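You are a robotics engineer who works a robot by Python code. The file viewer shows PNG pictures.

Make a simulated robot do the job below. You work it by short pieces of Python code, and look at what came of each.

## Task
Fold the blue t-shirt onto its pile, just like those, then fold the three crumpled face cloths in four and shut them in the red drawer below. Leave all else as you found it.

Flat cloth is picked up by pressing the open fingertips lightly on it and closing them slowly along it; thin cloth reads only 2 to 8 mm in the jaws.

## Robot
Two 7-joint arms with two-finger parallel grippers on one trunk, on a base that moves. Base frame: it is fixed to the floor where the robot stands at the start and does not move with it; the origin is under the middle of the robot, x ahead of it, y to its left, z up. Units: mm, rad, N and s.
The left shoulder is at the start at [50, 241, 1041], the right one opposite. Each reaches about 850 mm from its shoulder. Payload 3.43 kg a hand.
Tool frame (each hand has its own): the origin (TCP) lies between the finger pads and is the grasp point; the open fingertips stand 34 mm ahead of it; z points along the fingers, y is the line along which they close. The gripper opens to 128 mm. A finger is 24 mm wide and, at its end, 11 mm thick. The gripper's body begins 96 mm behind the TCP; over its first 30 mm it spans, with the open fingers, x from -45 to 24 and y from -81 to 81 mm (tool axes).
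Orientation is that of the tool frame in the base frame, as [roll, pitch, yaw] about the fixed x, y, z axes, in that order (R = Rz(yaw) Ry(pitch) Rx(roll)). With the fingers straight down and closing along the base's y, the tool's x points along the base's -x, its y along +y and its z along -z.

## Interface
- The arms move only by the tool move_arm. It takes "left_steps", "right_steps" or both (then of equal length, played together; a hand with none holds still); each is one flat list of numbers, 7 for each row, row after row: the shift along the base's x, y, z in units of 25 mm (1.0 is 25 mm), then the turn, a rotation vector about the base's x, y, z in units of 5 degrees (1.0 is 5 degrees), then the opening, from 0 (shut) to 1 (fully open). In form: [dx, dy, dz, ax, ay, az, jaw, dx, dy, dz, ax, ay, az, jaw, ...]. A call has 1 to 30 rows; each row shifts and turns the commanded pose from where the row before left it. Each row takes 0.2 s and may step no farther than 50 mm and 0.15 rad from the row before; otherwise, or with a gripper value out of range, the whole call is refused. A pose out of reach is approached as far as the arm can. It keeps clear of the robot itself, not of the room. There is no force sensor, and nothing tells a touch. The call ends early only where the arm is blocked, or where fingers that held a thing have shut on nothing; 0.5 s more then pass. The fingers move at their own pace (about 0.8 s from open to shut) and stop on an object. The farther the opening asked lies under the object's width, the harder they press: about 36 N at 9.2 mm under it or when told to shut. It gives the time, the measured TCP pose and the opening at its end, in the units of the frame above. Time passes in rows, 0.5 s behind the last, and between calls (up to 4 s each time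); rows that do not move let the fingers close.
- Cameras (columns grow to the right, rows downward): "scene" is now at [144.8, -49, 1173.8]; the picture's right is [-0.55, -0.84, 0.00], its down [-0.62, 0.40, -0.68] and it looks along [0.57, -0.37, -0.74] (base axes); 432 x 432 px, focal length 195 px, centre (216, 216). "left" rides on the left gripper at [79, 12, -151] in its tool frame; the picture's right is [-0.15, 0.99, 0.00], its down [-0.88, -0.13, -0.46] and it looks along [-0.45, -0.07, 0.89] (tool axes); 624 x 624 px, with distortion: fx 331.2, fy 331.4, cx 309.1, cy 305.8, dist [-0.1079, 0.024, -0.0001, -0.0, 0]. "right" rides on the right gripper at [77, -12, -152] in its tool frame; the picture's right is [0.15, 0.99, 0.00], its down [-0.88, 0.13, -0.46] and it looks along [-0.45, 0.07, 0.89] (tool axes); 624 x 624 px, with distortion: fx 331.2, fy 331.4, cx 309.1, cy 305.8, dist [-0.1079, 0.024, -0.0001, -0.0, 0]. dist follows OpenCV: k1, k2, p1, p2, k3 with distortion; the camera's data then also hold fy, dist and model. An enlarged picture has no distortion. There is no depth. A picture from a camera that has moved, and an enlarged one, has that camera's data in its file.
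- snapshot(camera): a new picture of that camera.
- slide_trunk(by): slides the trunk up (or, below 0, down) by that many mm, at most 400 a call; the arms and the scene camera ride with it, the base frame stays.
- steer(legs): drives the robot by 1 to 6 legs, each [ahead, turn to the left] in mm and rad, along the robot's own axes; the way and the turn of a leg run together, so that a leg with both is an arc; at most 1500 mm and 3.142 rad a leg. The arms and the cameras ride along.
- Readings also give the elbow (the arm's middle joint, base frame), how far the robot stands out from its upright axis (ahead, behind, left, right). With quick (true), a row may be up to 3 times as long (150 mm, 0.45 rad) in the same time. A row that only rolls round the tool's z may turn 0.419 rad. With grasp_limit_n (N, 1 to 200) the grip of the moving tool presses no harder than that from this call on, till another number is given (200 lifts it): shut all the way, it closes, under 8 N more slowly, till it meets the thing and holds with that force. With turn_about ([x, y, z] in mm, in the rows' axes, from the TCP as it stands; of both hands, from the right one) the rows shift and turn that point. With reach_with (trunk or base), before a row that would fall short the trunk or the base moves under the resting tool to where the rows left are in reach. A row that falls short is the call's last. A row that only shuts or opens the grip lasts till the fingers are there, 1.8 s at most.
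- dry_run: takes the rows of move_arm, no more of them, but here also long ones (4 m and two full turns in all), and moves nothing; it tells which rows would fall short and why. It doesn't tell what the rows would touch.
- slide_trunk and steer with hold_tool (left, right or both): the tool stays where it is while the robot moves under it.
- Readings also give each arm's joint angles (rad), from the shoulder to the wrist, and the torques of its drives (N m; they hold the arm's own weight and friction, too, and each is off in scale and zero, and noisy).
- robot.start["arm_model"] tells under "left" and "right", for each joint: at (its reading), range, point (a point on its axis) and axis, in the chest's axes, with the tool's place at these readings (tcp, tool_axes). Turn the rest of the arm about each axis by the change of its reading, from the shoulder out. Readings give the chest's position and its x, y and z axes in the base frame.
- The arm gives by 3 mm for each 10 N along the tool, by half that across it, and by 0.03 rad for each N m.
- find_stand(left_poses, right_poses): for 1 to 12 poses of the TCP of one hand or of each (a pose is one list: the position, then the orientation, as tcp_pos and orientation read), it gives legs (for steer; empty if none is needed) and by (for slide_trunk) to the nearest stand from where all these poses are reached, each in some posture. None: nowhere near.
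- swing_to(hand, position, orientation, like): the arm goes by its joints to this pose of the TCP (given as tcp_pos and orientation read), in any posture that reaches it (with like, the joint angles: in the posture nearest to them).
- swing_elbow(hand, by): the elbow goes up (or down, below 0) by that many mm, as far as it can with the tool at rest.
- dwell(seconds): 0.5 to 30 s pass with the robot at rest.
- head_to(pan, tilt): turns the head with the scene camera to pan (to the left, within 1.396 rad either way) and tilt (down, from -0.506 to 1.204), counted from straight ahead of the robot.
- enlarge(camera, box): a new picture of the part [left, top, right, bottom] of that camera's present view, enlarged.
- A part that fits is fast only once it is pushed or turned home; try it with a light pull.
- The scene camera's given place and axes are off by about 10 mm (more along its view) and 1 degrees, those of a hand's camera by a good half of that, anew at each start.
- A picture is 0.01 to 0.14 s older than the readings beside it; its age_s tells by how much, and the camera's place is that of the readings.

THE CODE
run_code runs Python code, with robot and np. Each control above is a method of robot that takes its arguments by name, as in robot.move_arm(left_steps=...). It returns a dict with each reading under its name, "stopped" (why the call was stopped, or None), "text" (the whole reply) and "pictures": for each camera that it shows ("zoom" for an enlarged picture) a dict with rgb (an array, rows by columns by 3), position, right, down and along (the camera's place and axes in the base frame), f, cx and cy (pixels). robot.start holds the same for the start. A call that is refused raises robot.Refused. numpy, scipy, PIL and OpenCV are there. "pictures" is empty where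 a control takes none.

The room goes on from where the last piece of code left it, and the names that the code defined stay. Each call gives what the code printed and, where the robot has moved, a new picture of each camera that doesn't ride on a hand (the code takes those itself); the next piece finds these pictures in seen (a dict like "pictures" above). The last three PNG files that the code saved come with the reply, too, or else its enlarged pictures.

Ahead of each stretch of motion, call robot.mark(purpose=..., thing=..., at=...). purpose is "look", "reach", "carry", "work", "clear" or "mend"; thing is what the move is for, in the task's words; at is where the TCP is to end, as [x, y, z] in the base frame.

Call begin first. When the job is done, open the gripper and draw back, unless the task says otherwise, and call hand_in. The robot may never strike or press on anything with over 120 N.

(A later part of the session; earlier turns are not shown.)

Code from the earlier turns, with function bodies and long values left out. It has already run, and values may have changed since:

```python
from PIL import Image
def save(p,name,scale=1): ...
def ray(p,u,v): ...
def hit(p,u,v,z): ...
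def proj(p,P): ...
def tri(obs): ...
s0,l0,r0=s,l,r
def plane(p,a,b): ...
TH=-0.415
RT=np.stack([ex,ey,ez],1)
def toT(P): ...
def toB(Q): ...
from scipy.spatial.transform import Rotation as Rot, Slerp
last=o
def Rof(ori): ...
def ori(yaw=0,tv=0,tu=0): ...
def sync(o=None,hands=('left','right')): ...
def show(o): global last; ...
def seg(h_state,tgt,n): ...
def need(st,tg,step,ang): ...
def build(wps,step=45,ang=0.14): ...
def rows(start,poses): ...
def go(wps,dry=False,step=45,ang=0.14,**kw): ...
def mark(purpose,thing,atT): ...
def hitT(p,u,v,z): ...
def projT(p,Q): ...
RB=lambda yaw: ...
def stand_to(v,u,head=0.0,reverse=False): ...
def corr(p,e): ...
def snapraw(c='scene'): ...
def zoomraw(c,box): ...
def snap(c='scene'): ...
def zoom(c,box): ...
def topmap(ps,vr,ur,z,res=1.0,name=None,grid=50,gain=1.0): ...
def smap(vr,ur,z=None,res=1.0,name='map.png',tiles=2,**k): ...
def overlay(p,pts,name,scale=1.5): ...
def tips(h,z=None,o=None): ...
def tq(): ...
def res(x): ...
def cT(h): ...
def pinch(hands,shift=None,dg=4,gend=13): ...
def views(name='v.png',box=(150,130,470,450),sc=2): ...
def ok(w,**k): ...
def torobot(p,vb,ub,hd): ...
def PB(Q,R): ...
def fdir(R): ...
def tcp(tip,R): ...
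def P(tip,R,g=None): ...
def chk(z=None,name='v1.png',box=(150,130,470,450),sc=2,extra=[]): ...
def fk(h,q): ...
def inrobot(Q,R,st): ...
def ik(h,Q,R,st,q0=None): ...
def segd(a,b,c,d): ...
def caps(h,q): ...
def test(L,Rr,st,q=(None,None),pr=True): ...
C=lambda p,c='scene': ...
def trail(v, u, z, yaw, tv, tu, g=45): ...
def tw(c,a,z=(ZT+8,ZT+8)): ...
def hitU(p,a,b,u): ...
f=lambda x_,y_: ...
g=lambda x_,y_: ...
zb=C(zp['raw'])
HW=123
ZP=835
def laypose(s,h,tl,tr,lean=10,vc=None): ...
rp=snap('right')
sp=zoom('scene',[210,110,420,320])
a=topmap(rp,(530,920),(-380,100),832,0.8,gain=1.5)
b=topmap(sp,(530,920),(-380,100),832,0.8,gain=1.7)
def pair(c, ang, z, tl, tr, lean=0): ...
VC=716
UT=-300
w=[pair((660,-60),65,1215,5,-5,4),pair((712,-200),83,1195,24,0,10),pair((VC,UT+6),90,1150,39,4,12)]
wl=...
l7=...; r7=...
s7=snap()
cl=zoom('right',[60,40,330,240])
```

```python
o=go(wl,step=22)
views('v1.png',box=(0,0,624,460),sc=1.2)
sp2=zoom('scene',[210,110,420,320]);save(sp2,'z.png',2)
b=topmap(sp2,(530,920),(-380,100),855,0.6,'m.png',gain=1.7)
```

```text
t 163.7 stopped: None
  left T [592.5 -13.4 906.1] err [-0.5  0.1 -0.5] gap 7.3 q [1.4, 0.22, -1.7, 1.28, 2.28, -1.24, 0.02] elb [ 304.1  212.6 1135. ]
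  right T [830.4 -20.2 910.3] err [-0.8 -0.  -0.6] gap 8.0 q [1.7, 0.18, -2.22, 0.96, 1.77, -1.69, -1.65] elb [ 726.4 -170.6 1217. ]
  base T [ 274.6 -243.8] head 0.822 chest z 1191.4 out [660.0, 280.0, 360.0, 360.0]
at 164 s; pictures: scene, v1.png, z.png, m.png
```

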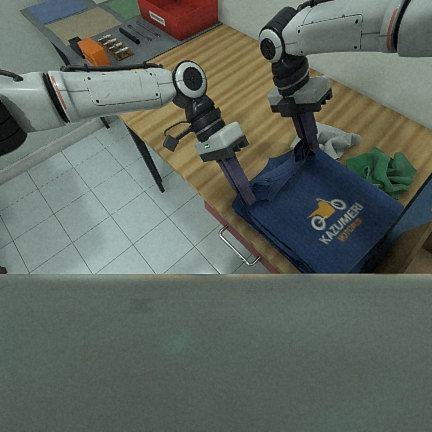

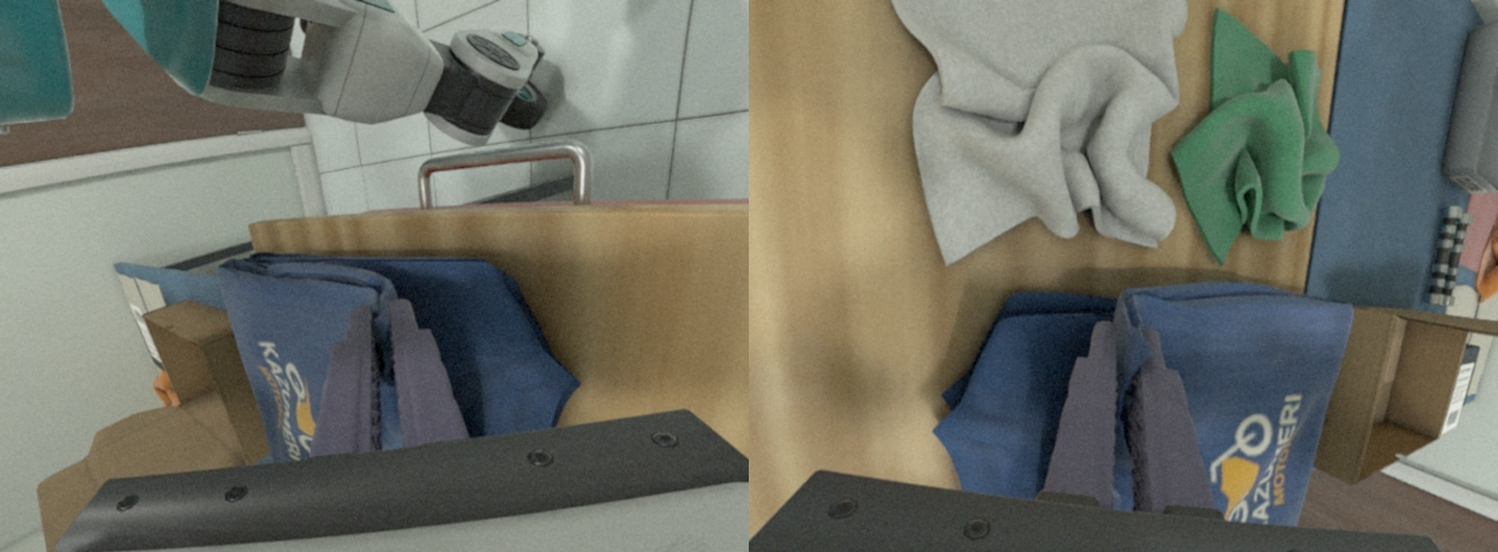

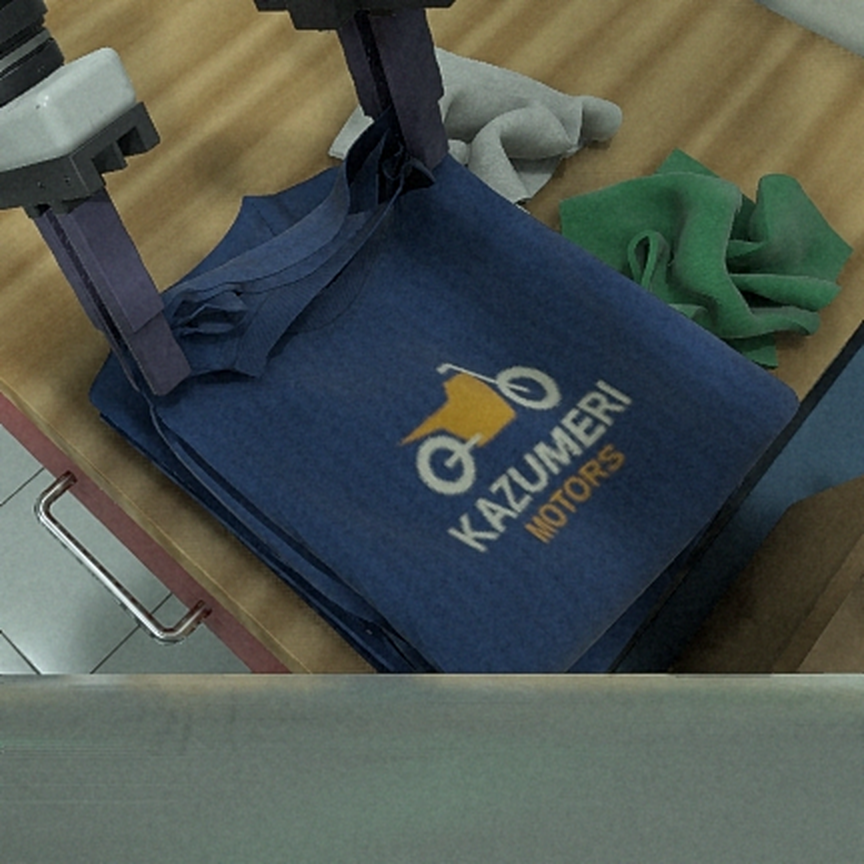

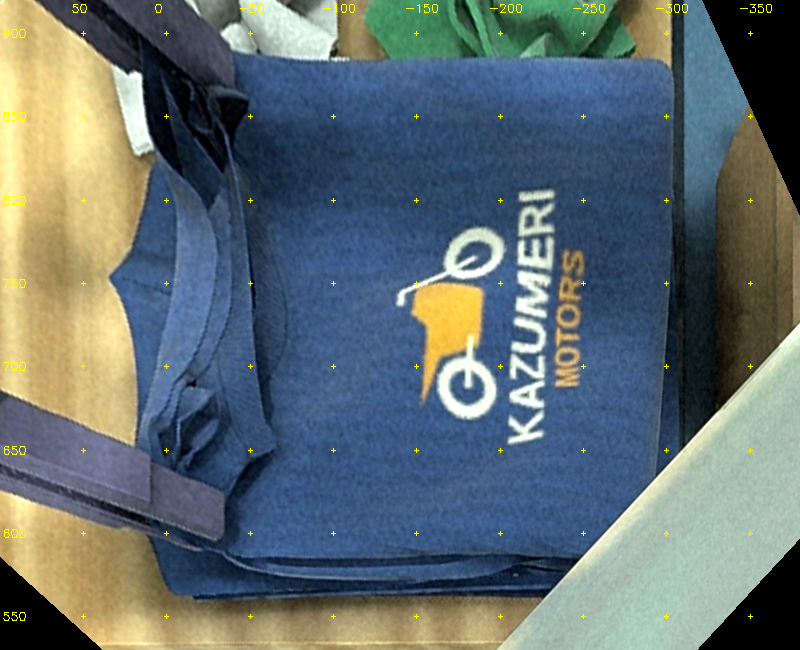

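```python
print(cT('left'),cT('right'),last['t'])
for tl,tr,ln in [(66,52,20),(64,48,20),(62,44,18),(60,40,16)]:
    w=[pair((VC-2,-27),90,ZP+26,tl,tr,ln)]
    w2=[dict(left=P([VC-2-HW,30,ZP+50],w[0]['left'][1],26),right=P([VC-2+HW-10,15,ZP+60],w[0]['right'][1],26))]
    print(tl,tr,ln,end=' ');ok(w+w2)
```

```text
[593.  -13.5 906.6] [831.2 -20.2 910.9] 163.7
66 52 20 5 rows right hand would fall short: row 3, 4, 5 (row 3: the arm is stretched; short by 12.0 mm and 0.122 rad; no clear posture reaches the last pose from here; it does with the base 100.0 mm ahead and 0.0 to the left and the trunk moved by -150.0; it does with the tool turned by [0.489, -0.122, 0.157] rad about the base axes; with reach_with the robot looks for a place from which the rows are in reach)
64 48 20 5 rows right hand would fall short: row 3, 4, 5 (row 3: the arm is stretched; short by 6.0 mm and 0.052 rad; no clear posture reaches the last pose from here; it does with the base 100.0 mm ahead and 0.0 to the left; it does with the tool turned by [0.489, -0.14, 0.157] rad about the base axes; with reach_with the robot looks for a place from which the rows are in reach)
62 44 18 4 rows right hand would fall short: row 3, 4 (row 3: the arm is stretched; short by 25.0 mm and 0.0 rad; no clear posture reaches the last pose from here; it does with the base 100.0 mm ahead and 0.0 to the left; it does with the tool turned by [0.489, -0.14, 0.14] rad about the base axes; with reach_with the robot looks for a place from which the rows are in reach)
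60 40 16 4 rows right hand would fall short: row 4 (row 4: the arm is stretched; short by 28.0 mm and 0.0 rad; no clear posture reaches the last pose from here; it does with the base 100.0 mm ahead and 0.0 to the left; it does with the tool turned by [0.105, -0.175, 0.157] rad about the base axes; with reach_with the robot looks for a place from which the rows are in reach)
at 164 s; pictures: scene
```

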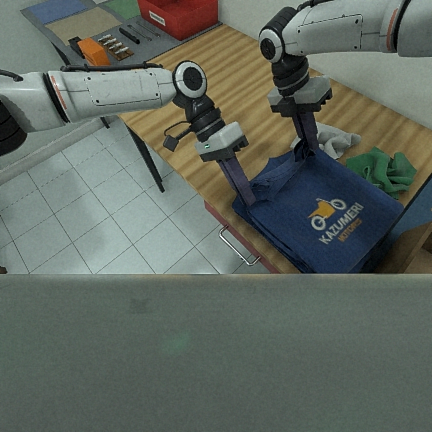

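```python
w=[pair((VC-2,-27),90,ZP+26,64,48,20)]
a=pair((VC-2,5),90,ZP+27,60,38,20);b=pair((VC-2,38),90,ZP+36,56,26,20);c=pair((VC-2,60),90,ZP+90,40,10,15)
for d_ in(a,b,c):
    for h in d_: d_[h]=(d_[h][0],d_[h][1],30)
w2=[dict(left=(None,None,30),right=(None,None,30),n=2),a,b,c]
if ok(w+w2):
    o=go(w,step=15,ang=0.09)
    z=zoom('scene',[210,110,350,250]);save(z,'z.png',2)
    views('v1.png',box=(110,130,510,430),sc=1.9)
```

```text
12 rows right hand would fall short: row 3 (row 3: the arm is stretched; short by 6.0 mm and 0.052 rad; another posture of the arm reaches the last pose; with reach_with the robot looks for a place from which the rows are in reach)
at 164 s; pictures: scene
```

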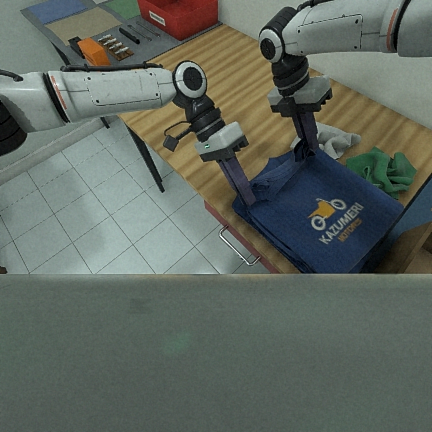

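```python
w=[pair((VC-2,-27),90,ZP+26,64,43,21)]
a=pair((VC-2,5),90,ZP+27,60,34,21);b=pair((VC-2,38),90,ZP+36,56,22,21);c=pair((VC-2,60),90,ZP+90,40,10,15)
for d_ in(a,b,c):
    for h in d_: d_[h]=(d_[h][0],d_[h][1],30)
w2=[dict(left=(None,None,30),right=(None,None,30),n=2),a,b,c]
if ok(w+w2):
    o=go(w,step=15,ang=0.09)
    z=zoom('scene',[210,110,350,250]);save(z,'z.png',2)
    views('v1.png',box=(110,130,510,430),sc=1.9)
```

```text
11 rows every row is in reach
t 165.8 stopped: None
  left T [590.8   3.8 875.5] err [-0.2  0.3 -0.4] gap 7.3 q [1.18, 0.16, -1.59, 0.91, 2.44, -1.46, -0.29] elb [ 306.   188.4 1072. ]
  right T [826.2  -4.4 884. ] err [ 0.3 -0.   0.2] gap 8.0 q [1.48, -0.1, -2.32, 0.49, 1.68, -1.82, -1.79] elb [ 661.1 -114.1 1149. ]
  base T [ 274.6 -243.8] head 0.822 chest z 1191.4 out [680.0, 280.0, 340.0, 300.0]
at 166 s; pictures: scene, z.png, v1.png
```

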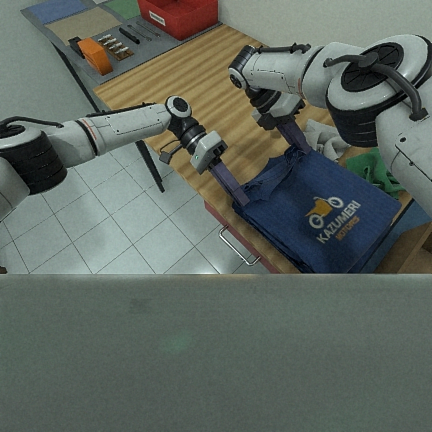

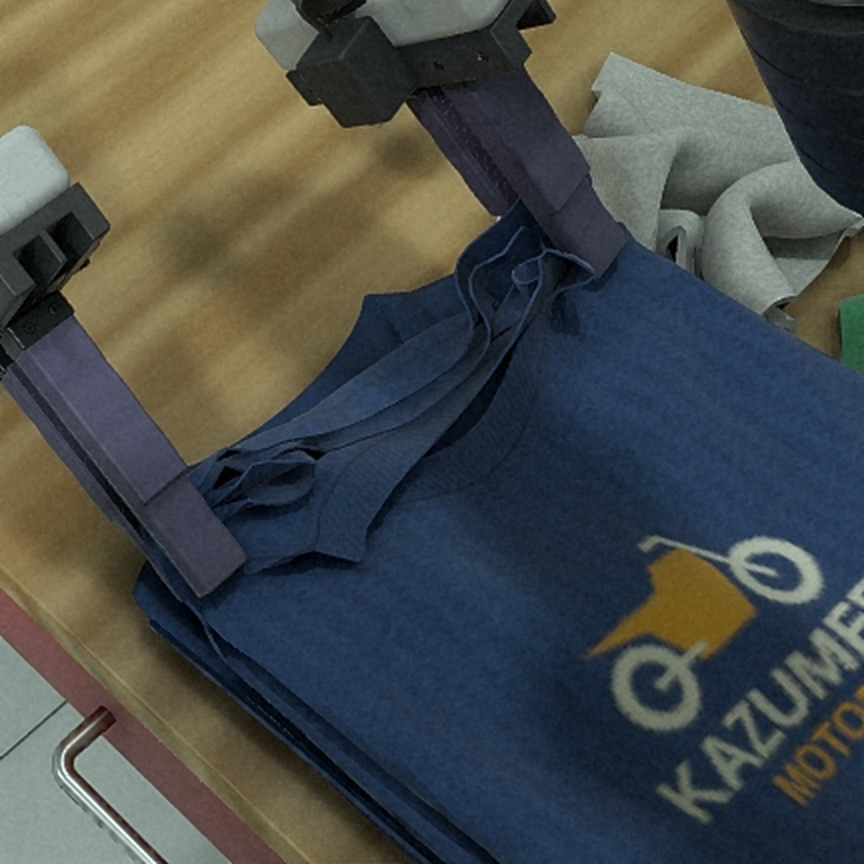

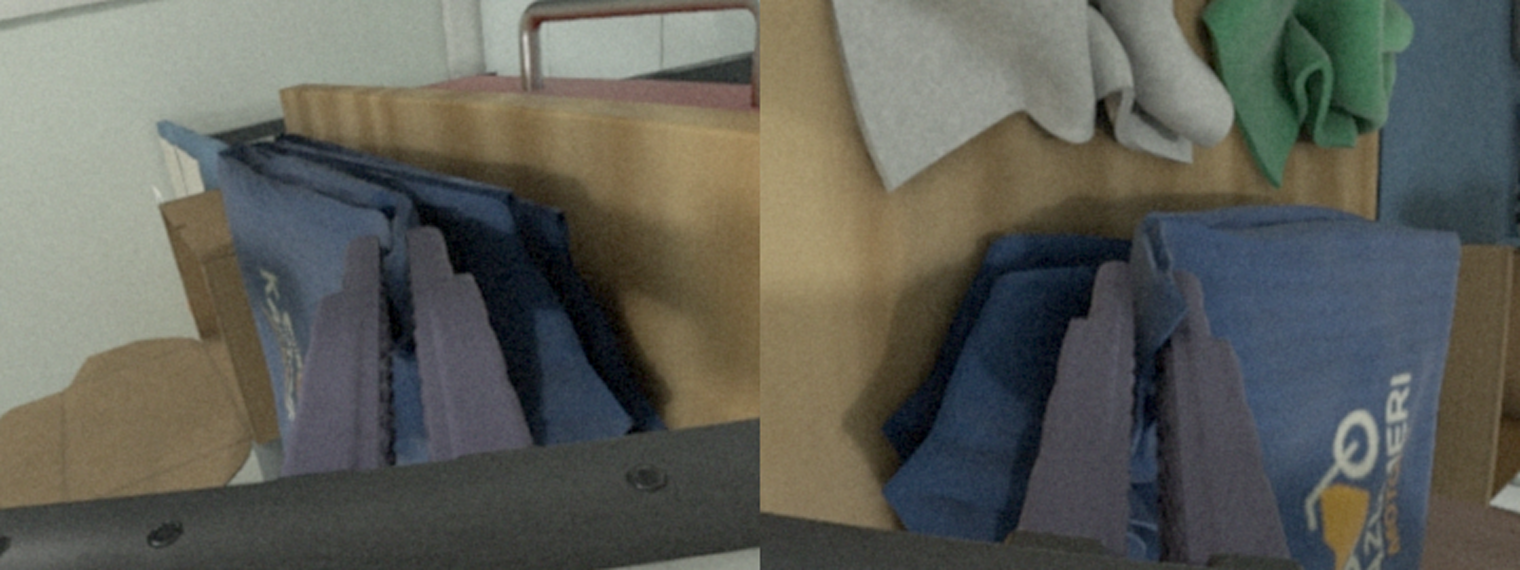

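```python
mark('clear','blue t-shirt',[591,80,950])
o=go(w2,step=16,ang=0.09)
z=zoom('scene',[210,110,350,250]);save(z,'z.png',2)
views('v1.png',box=(0,60,624,460),sc=1.2)
sp2=zoom('scene',[210,110,420,320])
b=topmap(sp2,(530,920),(-380,100),850,0.6,'m.png',gain=1.7)
```

```text
t 169.7 stopped: None
  left T [591.2  83.  950.7] err [ 0.2  1.2 -0.3] gap 30.4 q [1.52, 0.27, -1.68, 1.13, 2.29, -1.44, -0.06] elb [ 293.   225.3 1172. ]
  right T [828.2  66.4 957.9] err [-0.   0.5  0.6] gap 30.0 q [1.78, 0.23, -2.05, 1.02, 1.72, -1.49, -1.59] elb [ 732.5 -184.3 1247. ]
  base T [ 274.6 -243.7] head 0.822 chest z 1191.6 out [680.0, 280.0, 370.0, 370.0]
at 170 s; pictures: scene, z.png, v1.png, m.png
```

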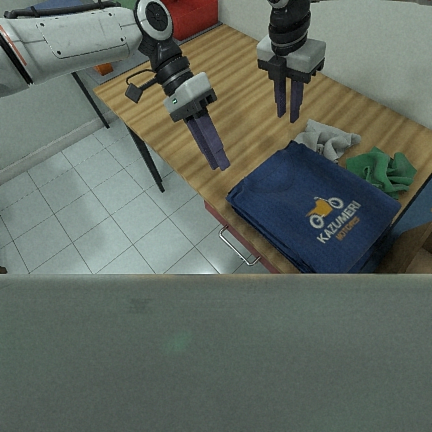

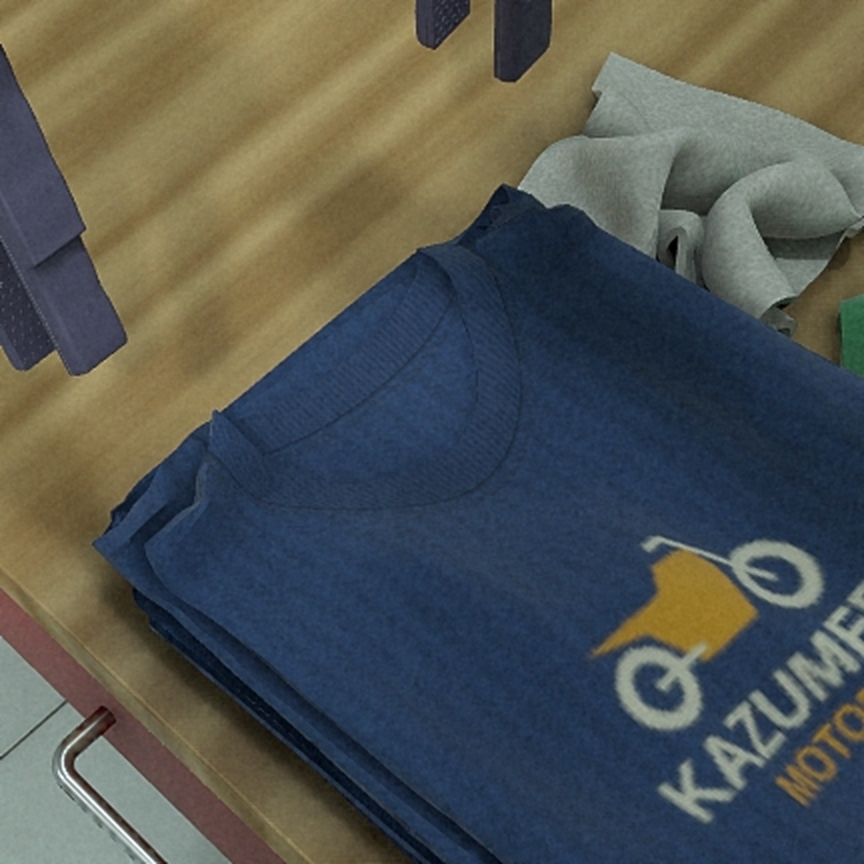

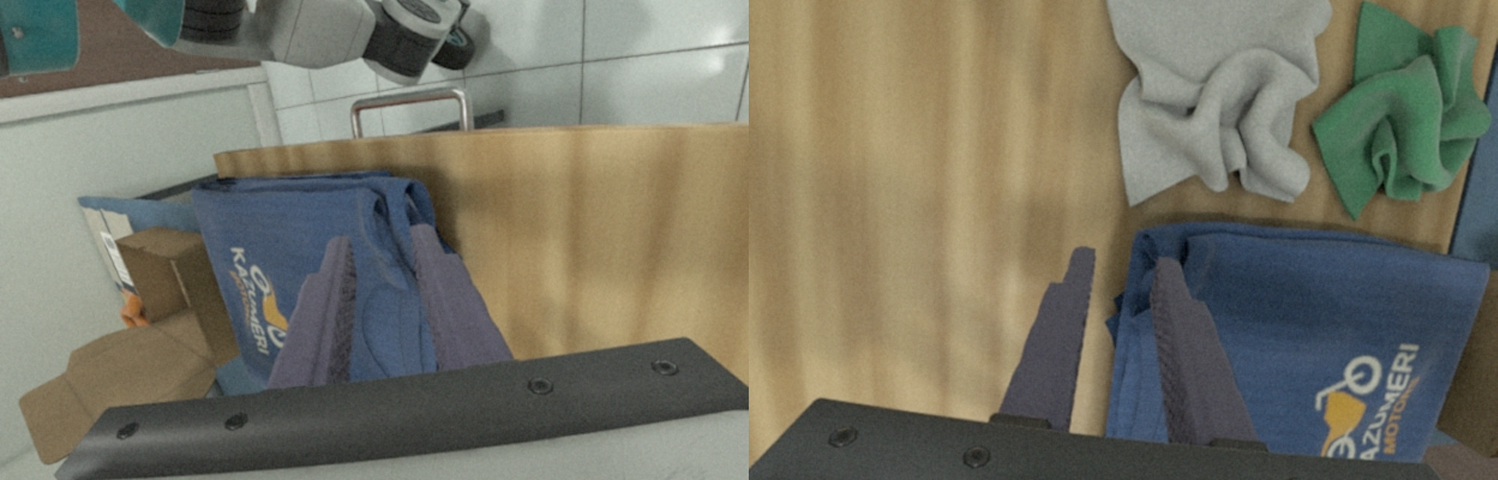

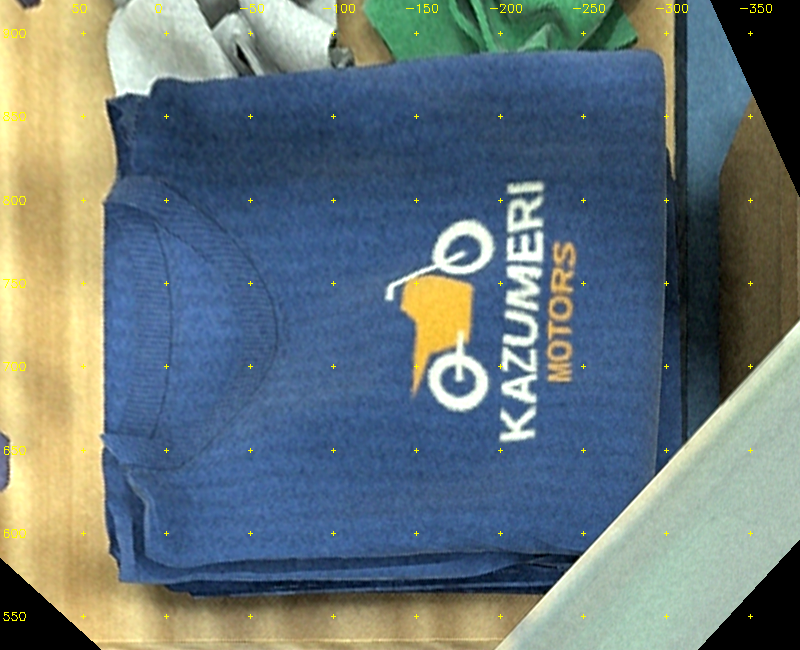

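```python
print('orange',tri([(l7,258/1.2,372/1.2),(C(s0),1005/2.5,283/2.5),(zb,548/2,18/2)]))
print(toT(tri([(l7,258/1.2,372/1.2),(C(s0),1005/2.5,283/2.5),(zb,548/2,18/2)])[0]))
print('blue table FR',hitT(zb,827/2,47/2,790),'leg foot',hitT(zb,540/2,488/2,0),'wall foot',hitT(zb,680/2,542/2,0),hitT(zb,600/2,500/2,0), 'front edge',hitT(zb,600/2,245/2,790))
print('black box',hitT(zb,640/2,128/2,860),hitT(zb,655/2,85/2,860))
_=topmap(cl,(840,1120),(-330,90),805,0.35,'m.png',gain=1.2)
```

```text
orange (array([  471.7, -1300.8,   825.9]), [13.4, 7.3, 7.6])
[  956.1 -1000.2   825.9]
blue table FR [  643.2 -1264.9   790. ] leg foot [  686.1 -1187.1     0. ] wall foot [  350.7 -1258.6     0. ] [  557.  -1250.4     0. ] front edge [ 645.5 -624.5  790. ]
black box [ 686.2 -716.6  860. ] [ 720.4 -815.9  860. ]
at 170 s; pictures: m.png
```

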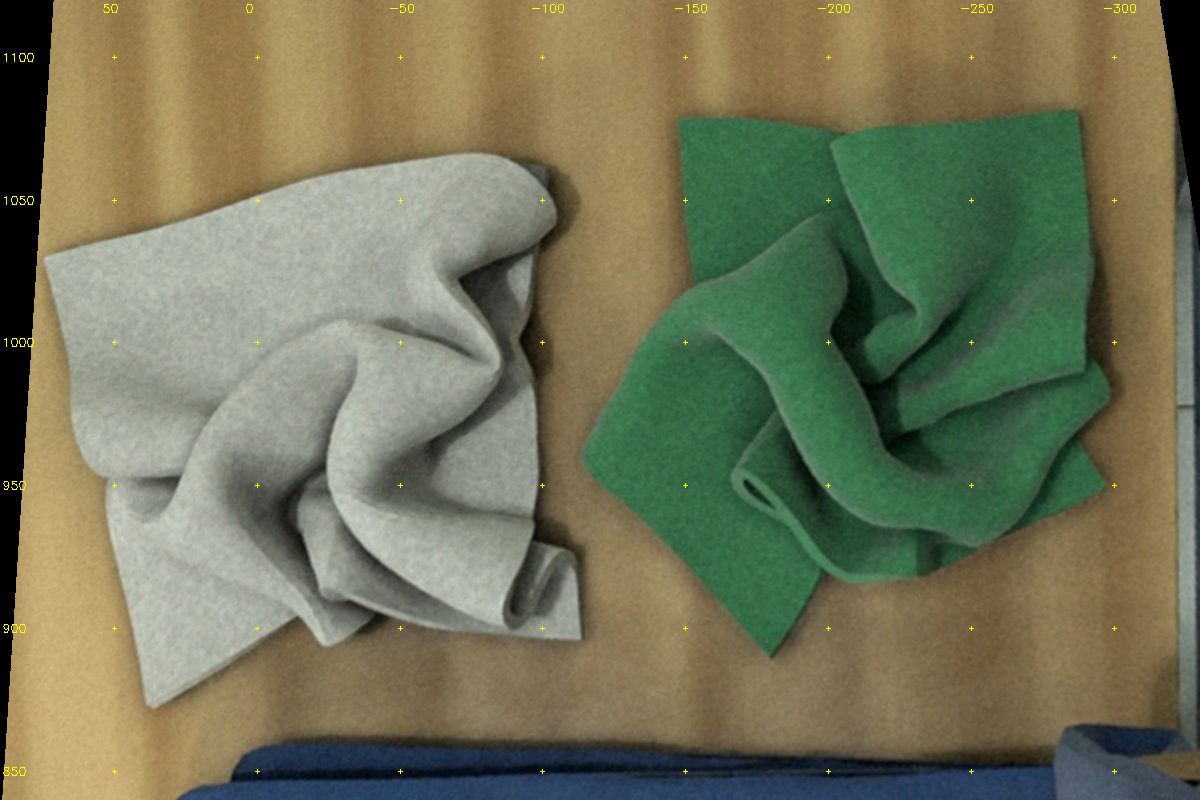

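```python
def stand():
    b=last['robot x, y, heading'];p=toT([b[0],b[1],0]);return p[0],p[1],np.degrees(b[2]-TH),last['chest position'][2]
def rob(x_,y_,z_,st=None):
    v,u,hd,_=st or stand();a=np.radians(hd);return [v+x_*np.cos(a)-y_*np.sin(a),u+x_*np.sin(a)+y_*np.cos(a),z_]
def rori(yaw=0,tv=0,tu=0,hd=None):
    hd=stand()[2] if hd is None else hd
    return Rot.from_euler('z',hd,degrees=True)*ori(yaw,tv,tu)
mark('reach','face cloths',[890,-980,850])
w=[dict(left=(rob(430,150,1060),rori(-70,0,0),45),right=(rob(520,-130,1020),rori(110,8,0),45)),
   dict(left=(rob(380,230,1130),rori(-90,5,0),45),right=(rob(410,-70,1040),rori(90,5,0),45))]
if ok(w):
    o=go(w,step=45)
    for h in('left','right'):
        v,u,hd,_=stand();e=toT(o[h+'_elbow'])-[v,u,0];print(h,Rot.from_euler('z',-hd,degrees=True).apply(e))
```

```text
9 rows every row is in reach
t 172.1 stopped: None
  left T [ 365.4  191.7 1130. ] err [0.7 0.5 0. ] gap 45.4 q [2.14, 0.97, -1.64, 2.04, 1.97, -1.74, -0.48] elb [  65.6  243.1 1294. ]
  right T [ 605.     9.3 1039.7] err [ 0.1  0.3 -0.3] gap 45.0 q [2.11, 0.43, -1.9, 1.91, 1.92, -1.33, -0.2] elb [ 741.4 -259.1 1334. ]
  base T [ 274.7 -243.7] head 0.82 chest z 1191.6 out [460.0, 280.0, 550.0, 420.0]
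left [ 213.3  485.  1294. ]
right [ 307.2 -351.7 1334. ]
at 172 s; pictures: scene
```

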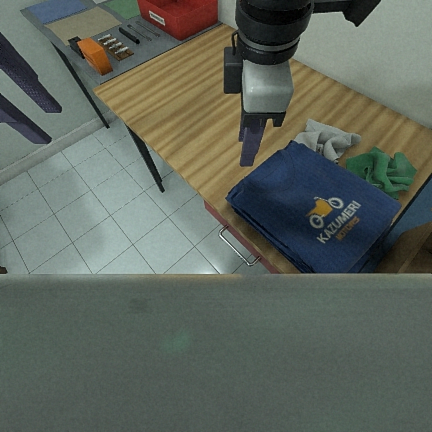

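```python
o=go([dict(left=(rob(370,220,1240),rori(-90,15,0),45))])
o=robot.steer(legs=[[0,-2.287],[372,0],[0,0.68],[140,0],[0,0.35]]); sync(o); show(o)
o=robot.head_to(pan=0,tilt=0.9); last=o
s=snap();save(s,'s.png',2.2)
views('v1.png',box=(0,0,624,460),sc=1.2)
```

```text
t 173.3 stopped: None
  left T [ 366.5  176.8 1239.7] err [ 0.3 -0.1 -0.3] gap 45.4 q [2.35, 0.89, -1.52, 1.94, 2.06, -1.86, -0.44] elb [  68.6  223.7 1340. ]
  right T [ 604.9    9.6 1039.8] err [-0.1  0.6 -0.2] gap 45.0 q [2.11, 0.43, -1.9, 1.91, 1.92, -1.33, -0.2] elb [ 742.3 -258.7 1334. ]
  base T [ 274.6 -243.7] head 0.822 chest z 1191.2 out [460.0, 280.0, 530.0, 420.0]
t 188.1 stopped: stopped in leg 4: the robot was blocked (the scanner: something stands in the base's way); the commanded pose is now the measured one
  left T [ 858.8 -774.3 1239.9] err [0. 0. 0.] gap 45.4 q [2.35, 0.89, -1.51, 1.94, 2.05, -1.87, -0.44] elb [ 896.5 -474.8 1339. ]
  right T [  697.7 -1018.3  1039.9] err [0. 0. 0.] gap 45.0 q [2.1, 0.43, -1.89, 1.91, 1.92, -1.33, -0.2] elb [  432.7 -1163.3  1333. ]
  base T [ 435.3 -700.2] head -0.721 chest z 1191.2 out [460.0, 280.0, 530.0, 420.0]
at 189 s; pictures: scene, s.png, v1.png
```

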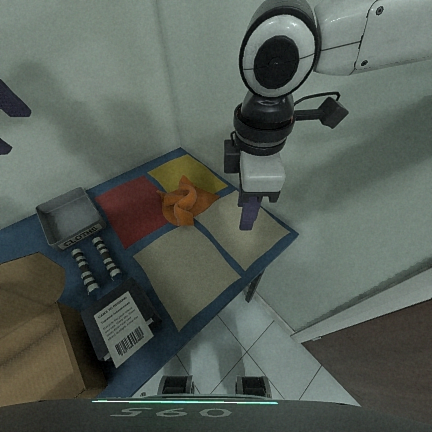

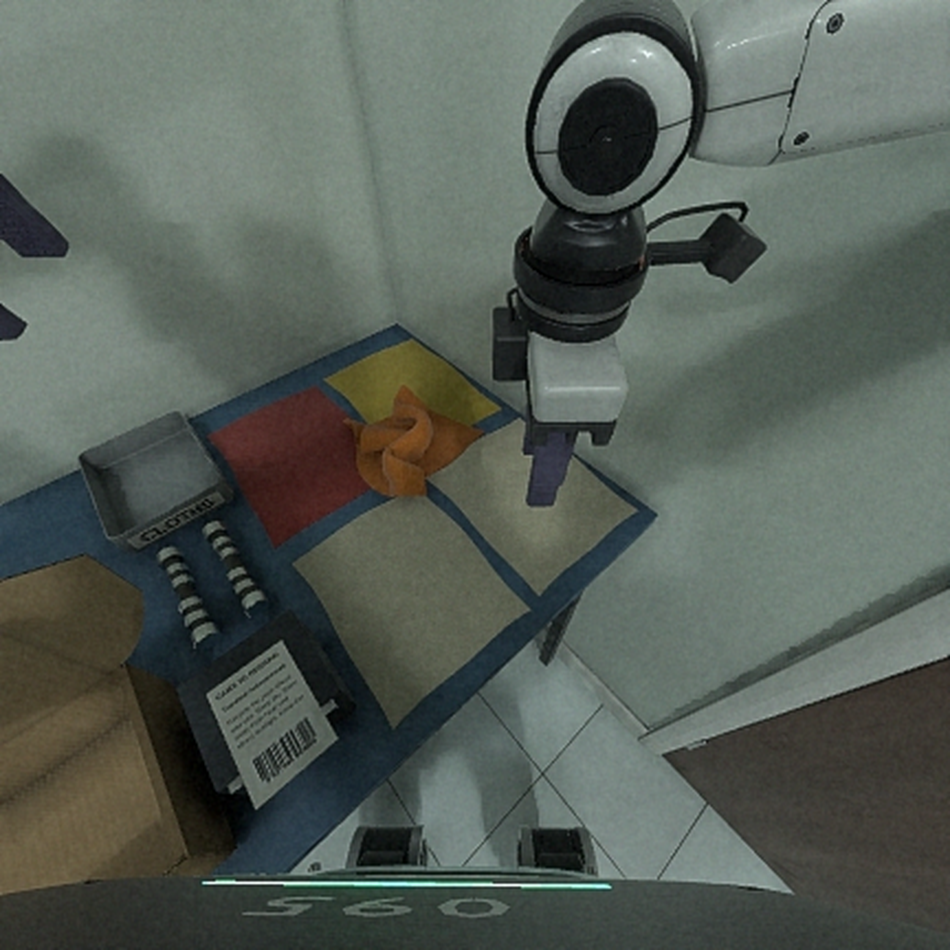

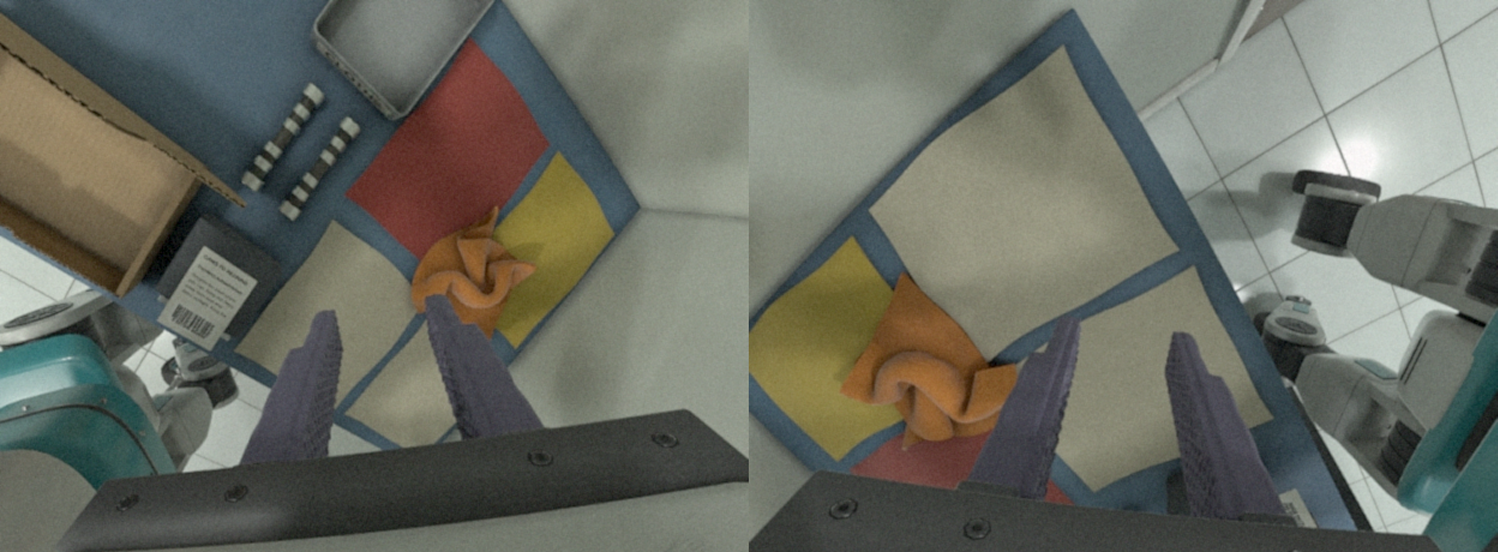

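```python
os_=zoom('scene',[145,160,225,240]);save(os_,'a.png',2)
ol=zoom('left',[320,150,470,300]);save(ol,'b.png',1.4)
or_=zoom('right',[60,215,240,395]);save(or_,'c.png',1.4)
```

```text
at 189 s; pictures: a.png, b.png, c.png
```

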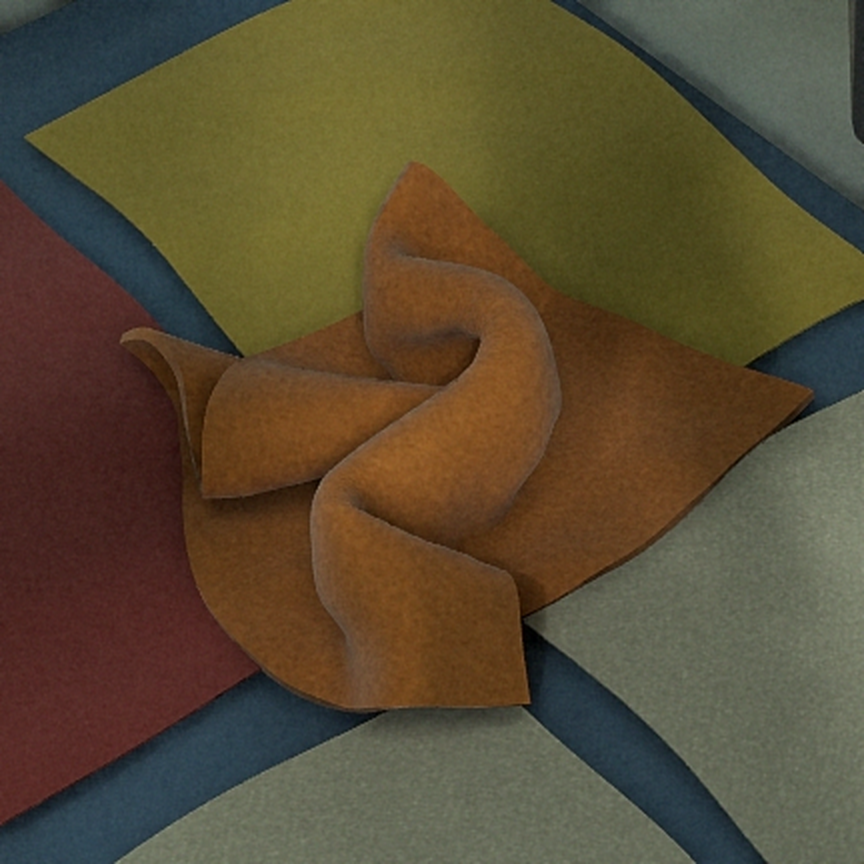

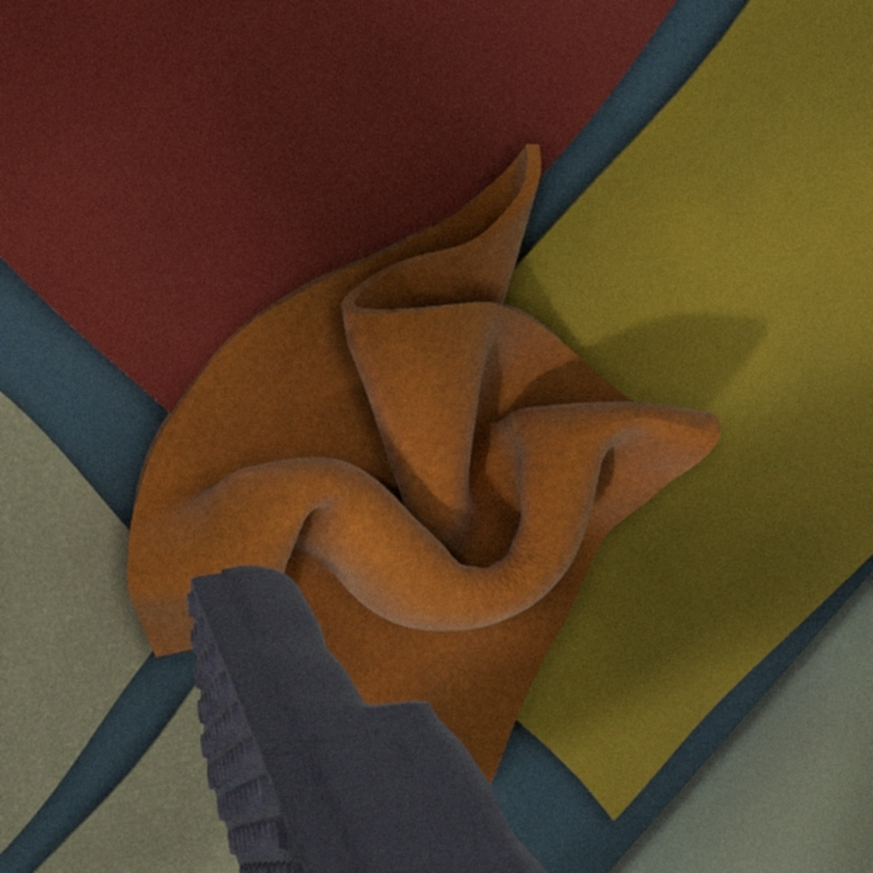

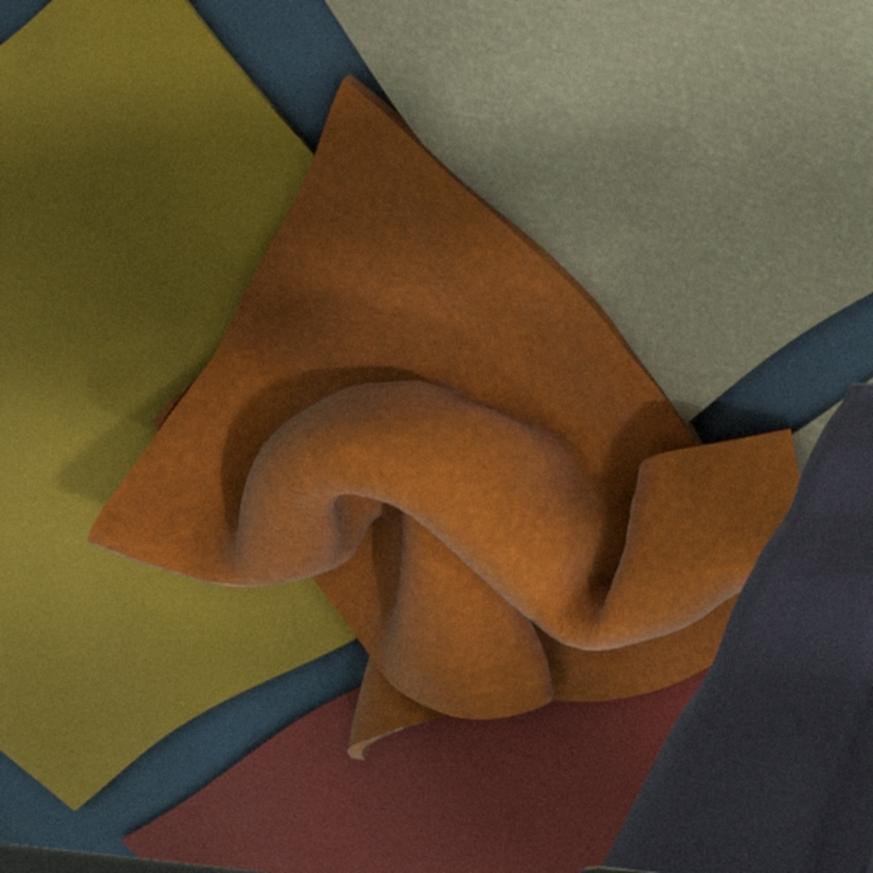

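```python
def triT(obs):
    X,r=tri(obs);return toT(X),r
print('A',triT([(os_,528/2,704/2),(ol,157/1.4,656/1.4),(or_,790/1.4,430/1.4)]))
print('A fold',triT([(os_,512/2,574/2),(or_,645/1.4,460/1.4)]))
print('C',triT([(os_,122/2,342/2),(ol,530/1.4,146/1.4),(or_,360/1.4,758/1.4)]))
print('B',triT([(os_,814/2,392/2),(or_,350/1.4,74/1.4)]))
print('peak',triT([(os_,414/2,162/2),(ol,718/1.4,428/1.4),(or_,90/1.4,540/1.4)]))
print('yellow',triT([(os_,25/2,137/2),(or_,76/1.4,810/1.4)]))
print('knee',triT([(os_,328/2,497/2),(ol,315/1.4,490/1.4),(or_,598/1.4,628/1.4)]))
print('edge mid',triT([(os_,345/2,709/2),(ol,128/1.4,570/1.4)]))
a=topmap(ol,(850,1130),(-1160,-880),815,0.45,gain=1.7);b=topmap(or_,(850,1130),(-1160,-880),815,0.45,gain=1.7)
Image.fromarray(np.hstack([a,b])).save('m.png')
```

```text
A (array([ 881.5, -999.3,  806.1]), [0.6, 0.3, 0.4])
A fold (array([  912.7, -1017.8,   825.7]), [0.9, 0.9])
C (array([1083.5, -980.7,  821.5]), [0.4, 0.2, 0.2])
B (array([  920. , -1148.6,   808. ]), [0.5, 0.5])
peak (array([ 1057.3, -1086.9,   855.4]), [1.5, 1.0, 0.6])
yellow (array([ 1216.5, -1013.3,   809.9]), [0.2, 0.2])
knee (array([ 954.9, -985.4,  845.2]), [2.6, 0.8, 3.2])
edge mid (array([ 896.6, -951.3,  837.4]), [3.4, 3.4])
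at 189 s; pictures: m.png
```

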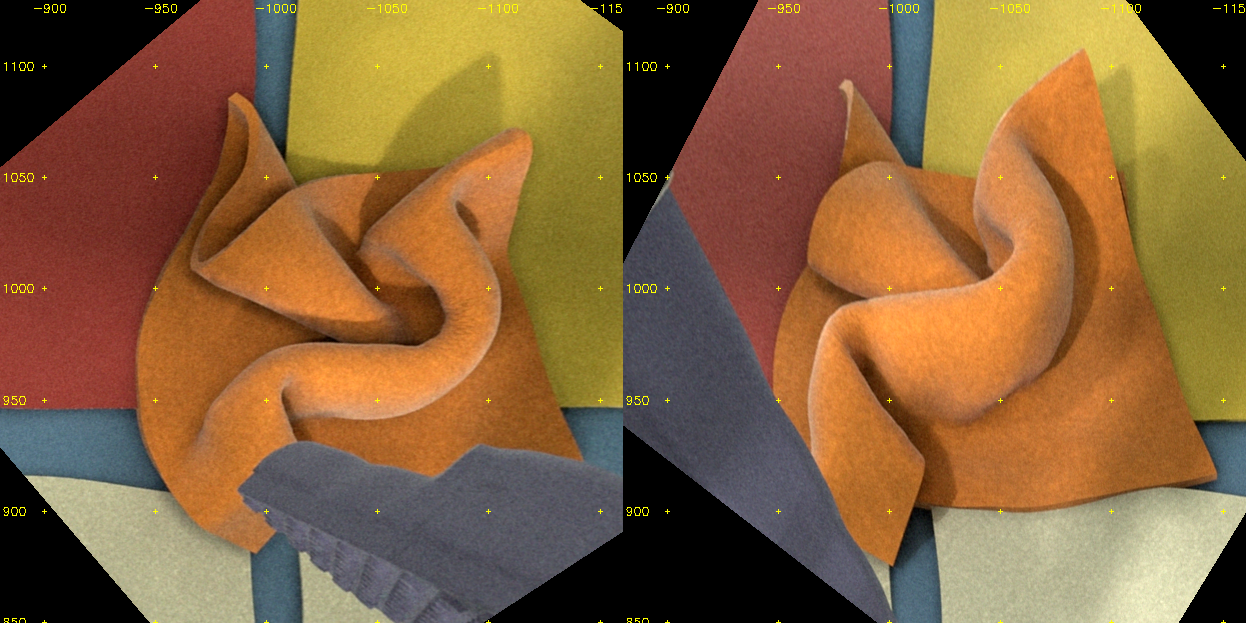

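```python
RR=ori(0,6)
mark('reach','face cloths',[897,-988,846])
w=[dict(right=P([860,-1000,930],ori(10,6),72)),dict(right=P([897,-987,862],RR,72))]
if ok(w+[dict(right=P([897,-987,812],RR,72))]):
    o=go(w,step=40)
    p=snap('right');im=overlay(p,tips('right',812),None,2.5)[250:1150,300:1200];Image.fromarray(np.clip(255*(im/255)**.75,0,255).astype(np.uint8)).save('r.png')
    print('A',triT([(os_,528/2,704/2),(or_,790/1.4,430/1.4)]),projT(p,[881.5,-999.3,806])*2.5-[300,250])
```

```text
9 rows every row is in reach
t 191.1 stopped: None
  left T [ 858.7 -774.3 1240.1] err [-0.1 -0.   0.2] gap 45.4 q [2.35, 0.89, -1.51, 1.94, 2.05, -1.87, -0.44] elb [ 895.6 -475.2 1339. ]
  right T [ 893.3 -986.3  895.7] err [-0.2  0.7 -0.1] gap 72.0 q [1.68, -0.17, -2.03, 0.95, 1.92, -1.16, 0.33] elb [  589.7 -1058.1  1216. ]
  base T [ 435.3 -700.2] head -0.721 chest z 1190.9 out [590.0, 280.0, 530.0, 300.0]
A (array([ 882.1, -999.3,  805.1]), [0.4, 0.4]) [[448.8 322.9]]
at 191 s; pictures: scene, r.png
```

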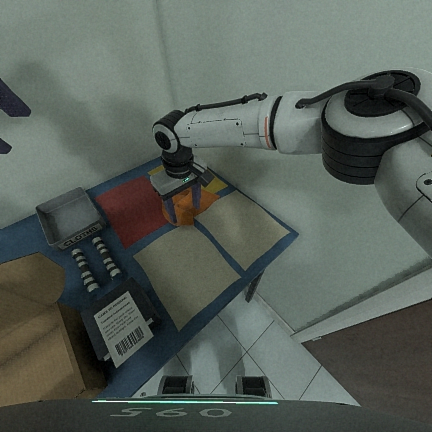

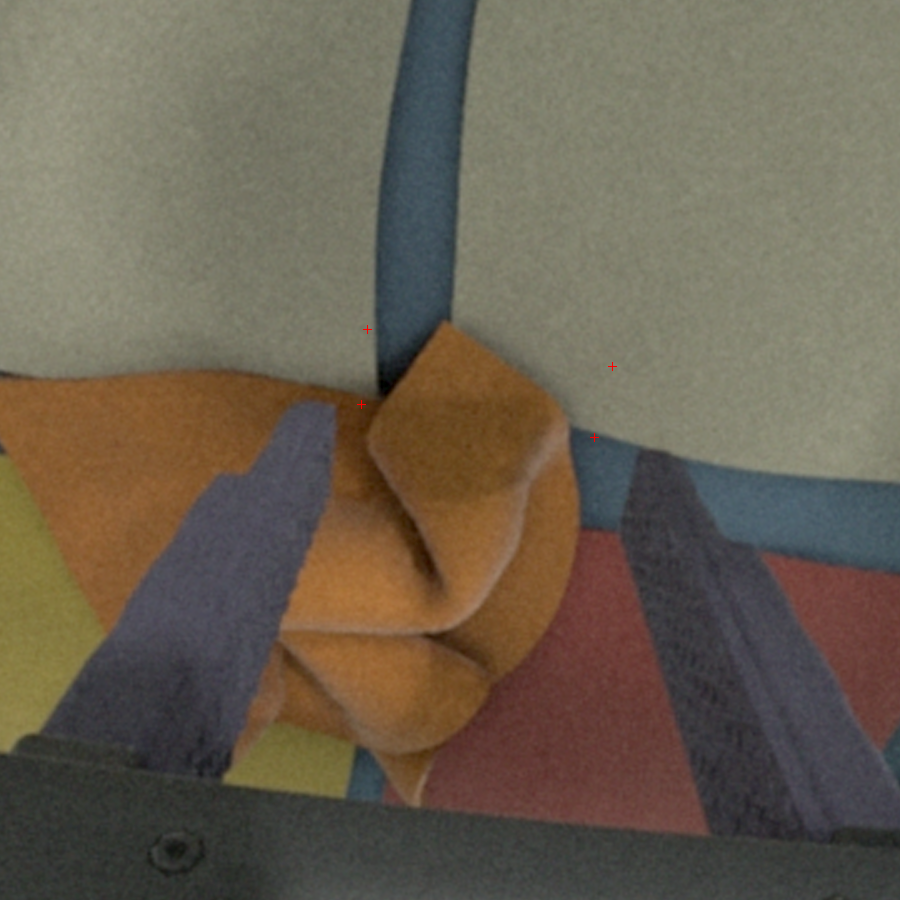

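```python
o=go([dict(right=P([899,-987,813],RR,72))],step=20)
o=pinch(['right'],{'right':[0,-6,0]},dg=9)
mark('carry','face cloths',[800,150,1230])
o=go([dict(right=P([905,-995,900],RR,0))],step=25)
p=snap('right');save(p,'r.png',1.4)
z=zoom('scene',[110,130,260,280]);save(z,'z.png',2)
```

```text
t 192.1 stopped: None
  left T [ 858.9 -774.4 1239.9] err [ 0.2 -0.1  0. ] gap 45.4 q [2.35, 0.89, -1.51, 1.94, 2.05, -1.87, -0.44] elb [ 895.6 -475.2 1339. ]
  right T [ 895.  -987.1  846.7] err [-0.5 -0.1 -0.1] gap 72.0 q [1.57, -0.2, -2.05, 0.88, 1.86, -1.1, 0.31] elb [  594.4 -1051.6  1182. ]
  base T [ 435.3 -700.2] head -0.721 chest z 1190.8 out [590.0, 280.0, 530.0, 300.0]
t 197.2 stopped: None
  left T [ 858.8 -774.3 1239.9] err [0. 0. 0.] gap 45.4 q [2.35, 0.89, -1.51, 1.94, 2.05, -1.87, -0.44] elb [ 895.6 -475.2 1339. ]
  right T [ 895.2 -991.7  846.8] err [-0.2  0.8 -0. ] gap 4.6 q [1.57, -0.19, -2.05, 0.87, 1.86, -1.11, 0.3] elb [  593.  -1053.3  1181. ]
  base T [ 435.3 -700.2] head -0.721 chest z 1190.8 out [590.0, 280.0, 530.0, 300.0]
t 198.5 stopped: None
  left T [ 858.8 -774.4 1239.9] err [ 0.  -0.1  0. ] gap 45.4 q [2.35, 0.89, -1.51, 1.94, 2.05, -1.87, -0.44] elb [ 895.6 -475.2 1339. ]
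  right T [ 901.  -994.1  934.8] err [-0.5  0.9  1. ] gap 4.6 q [1.72, -0.17, -1.97, 0.9, 1.93, -1.24, 0.29] elb [  588.3 -1057.6  1230. ]
  base T [ 435.3 -700.2] head -0.721 chest z 1190.8 out [600.0, 280.0, 530.0, 300.0]
at 199 s; pictures: scene, r.png, z.png
```

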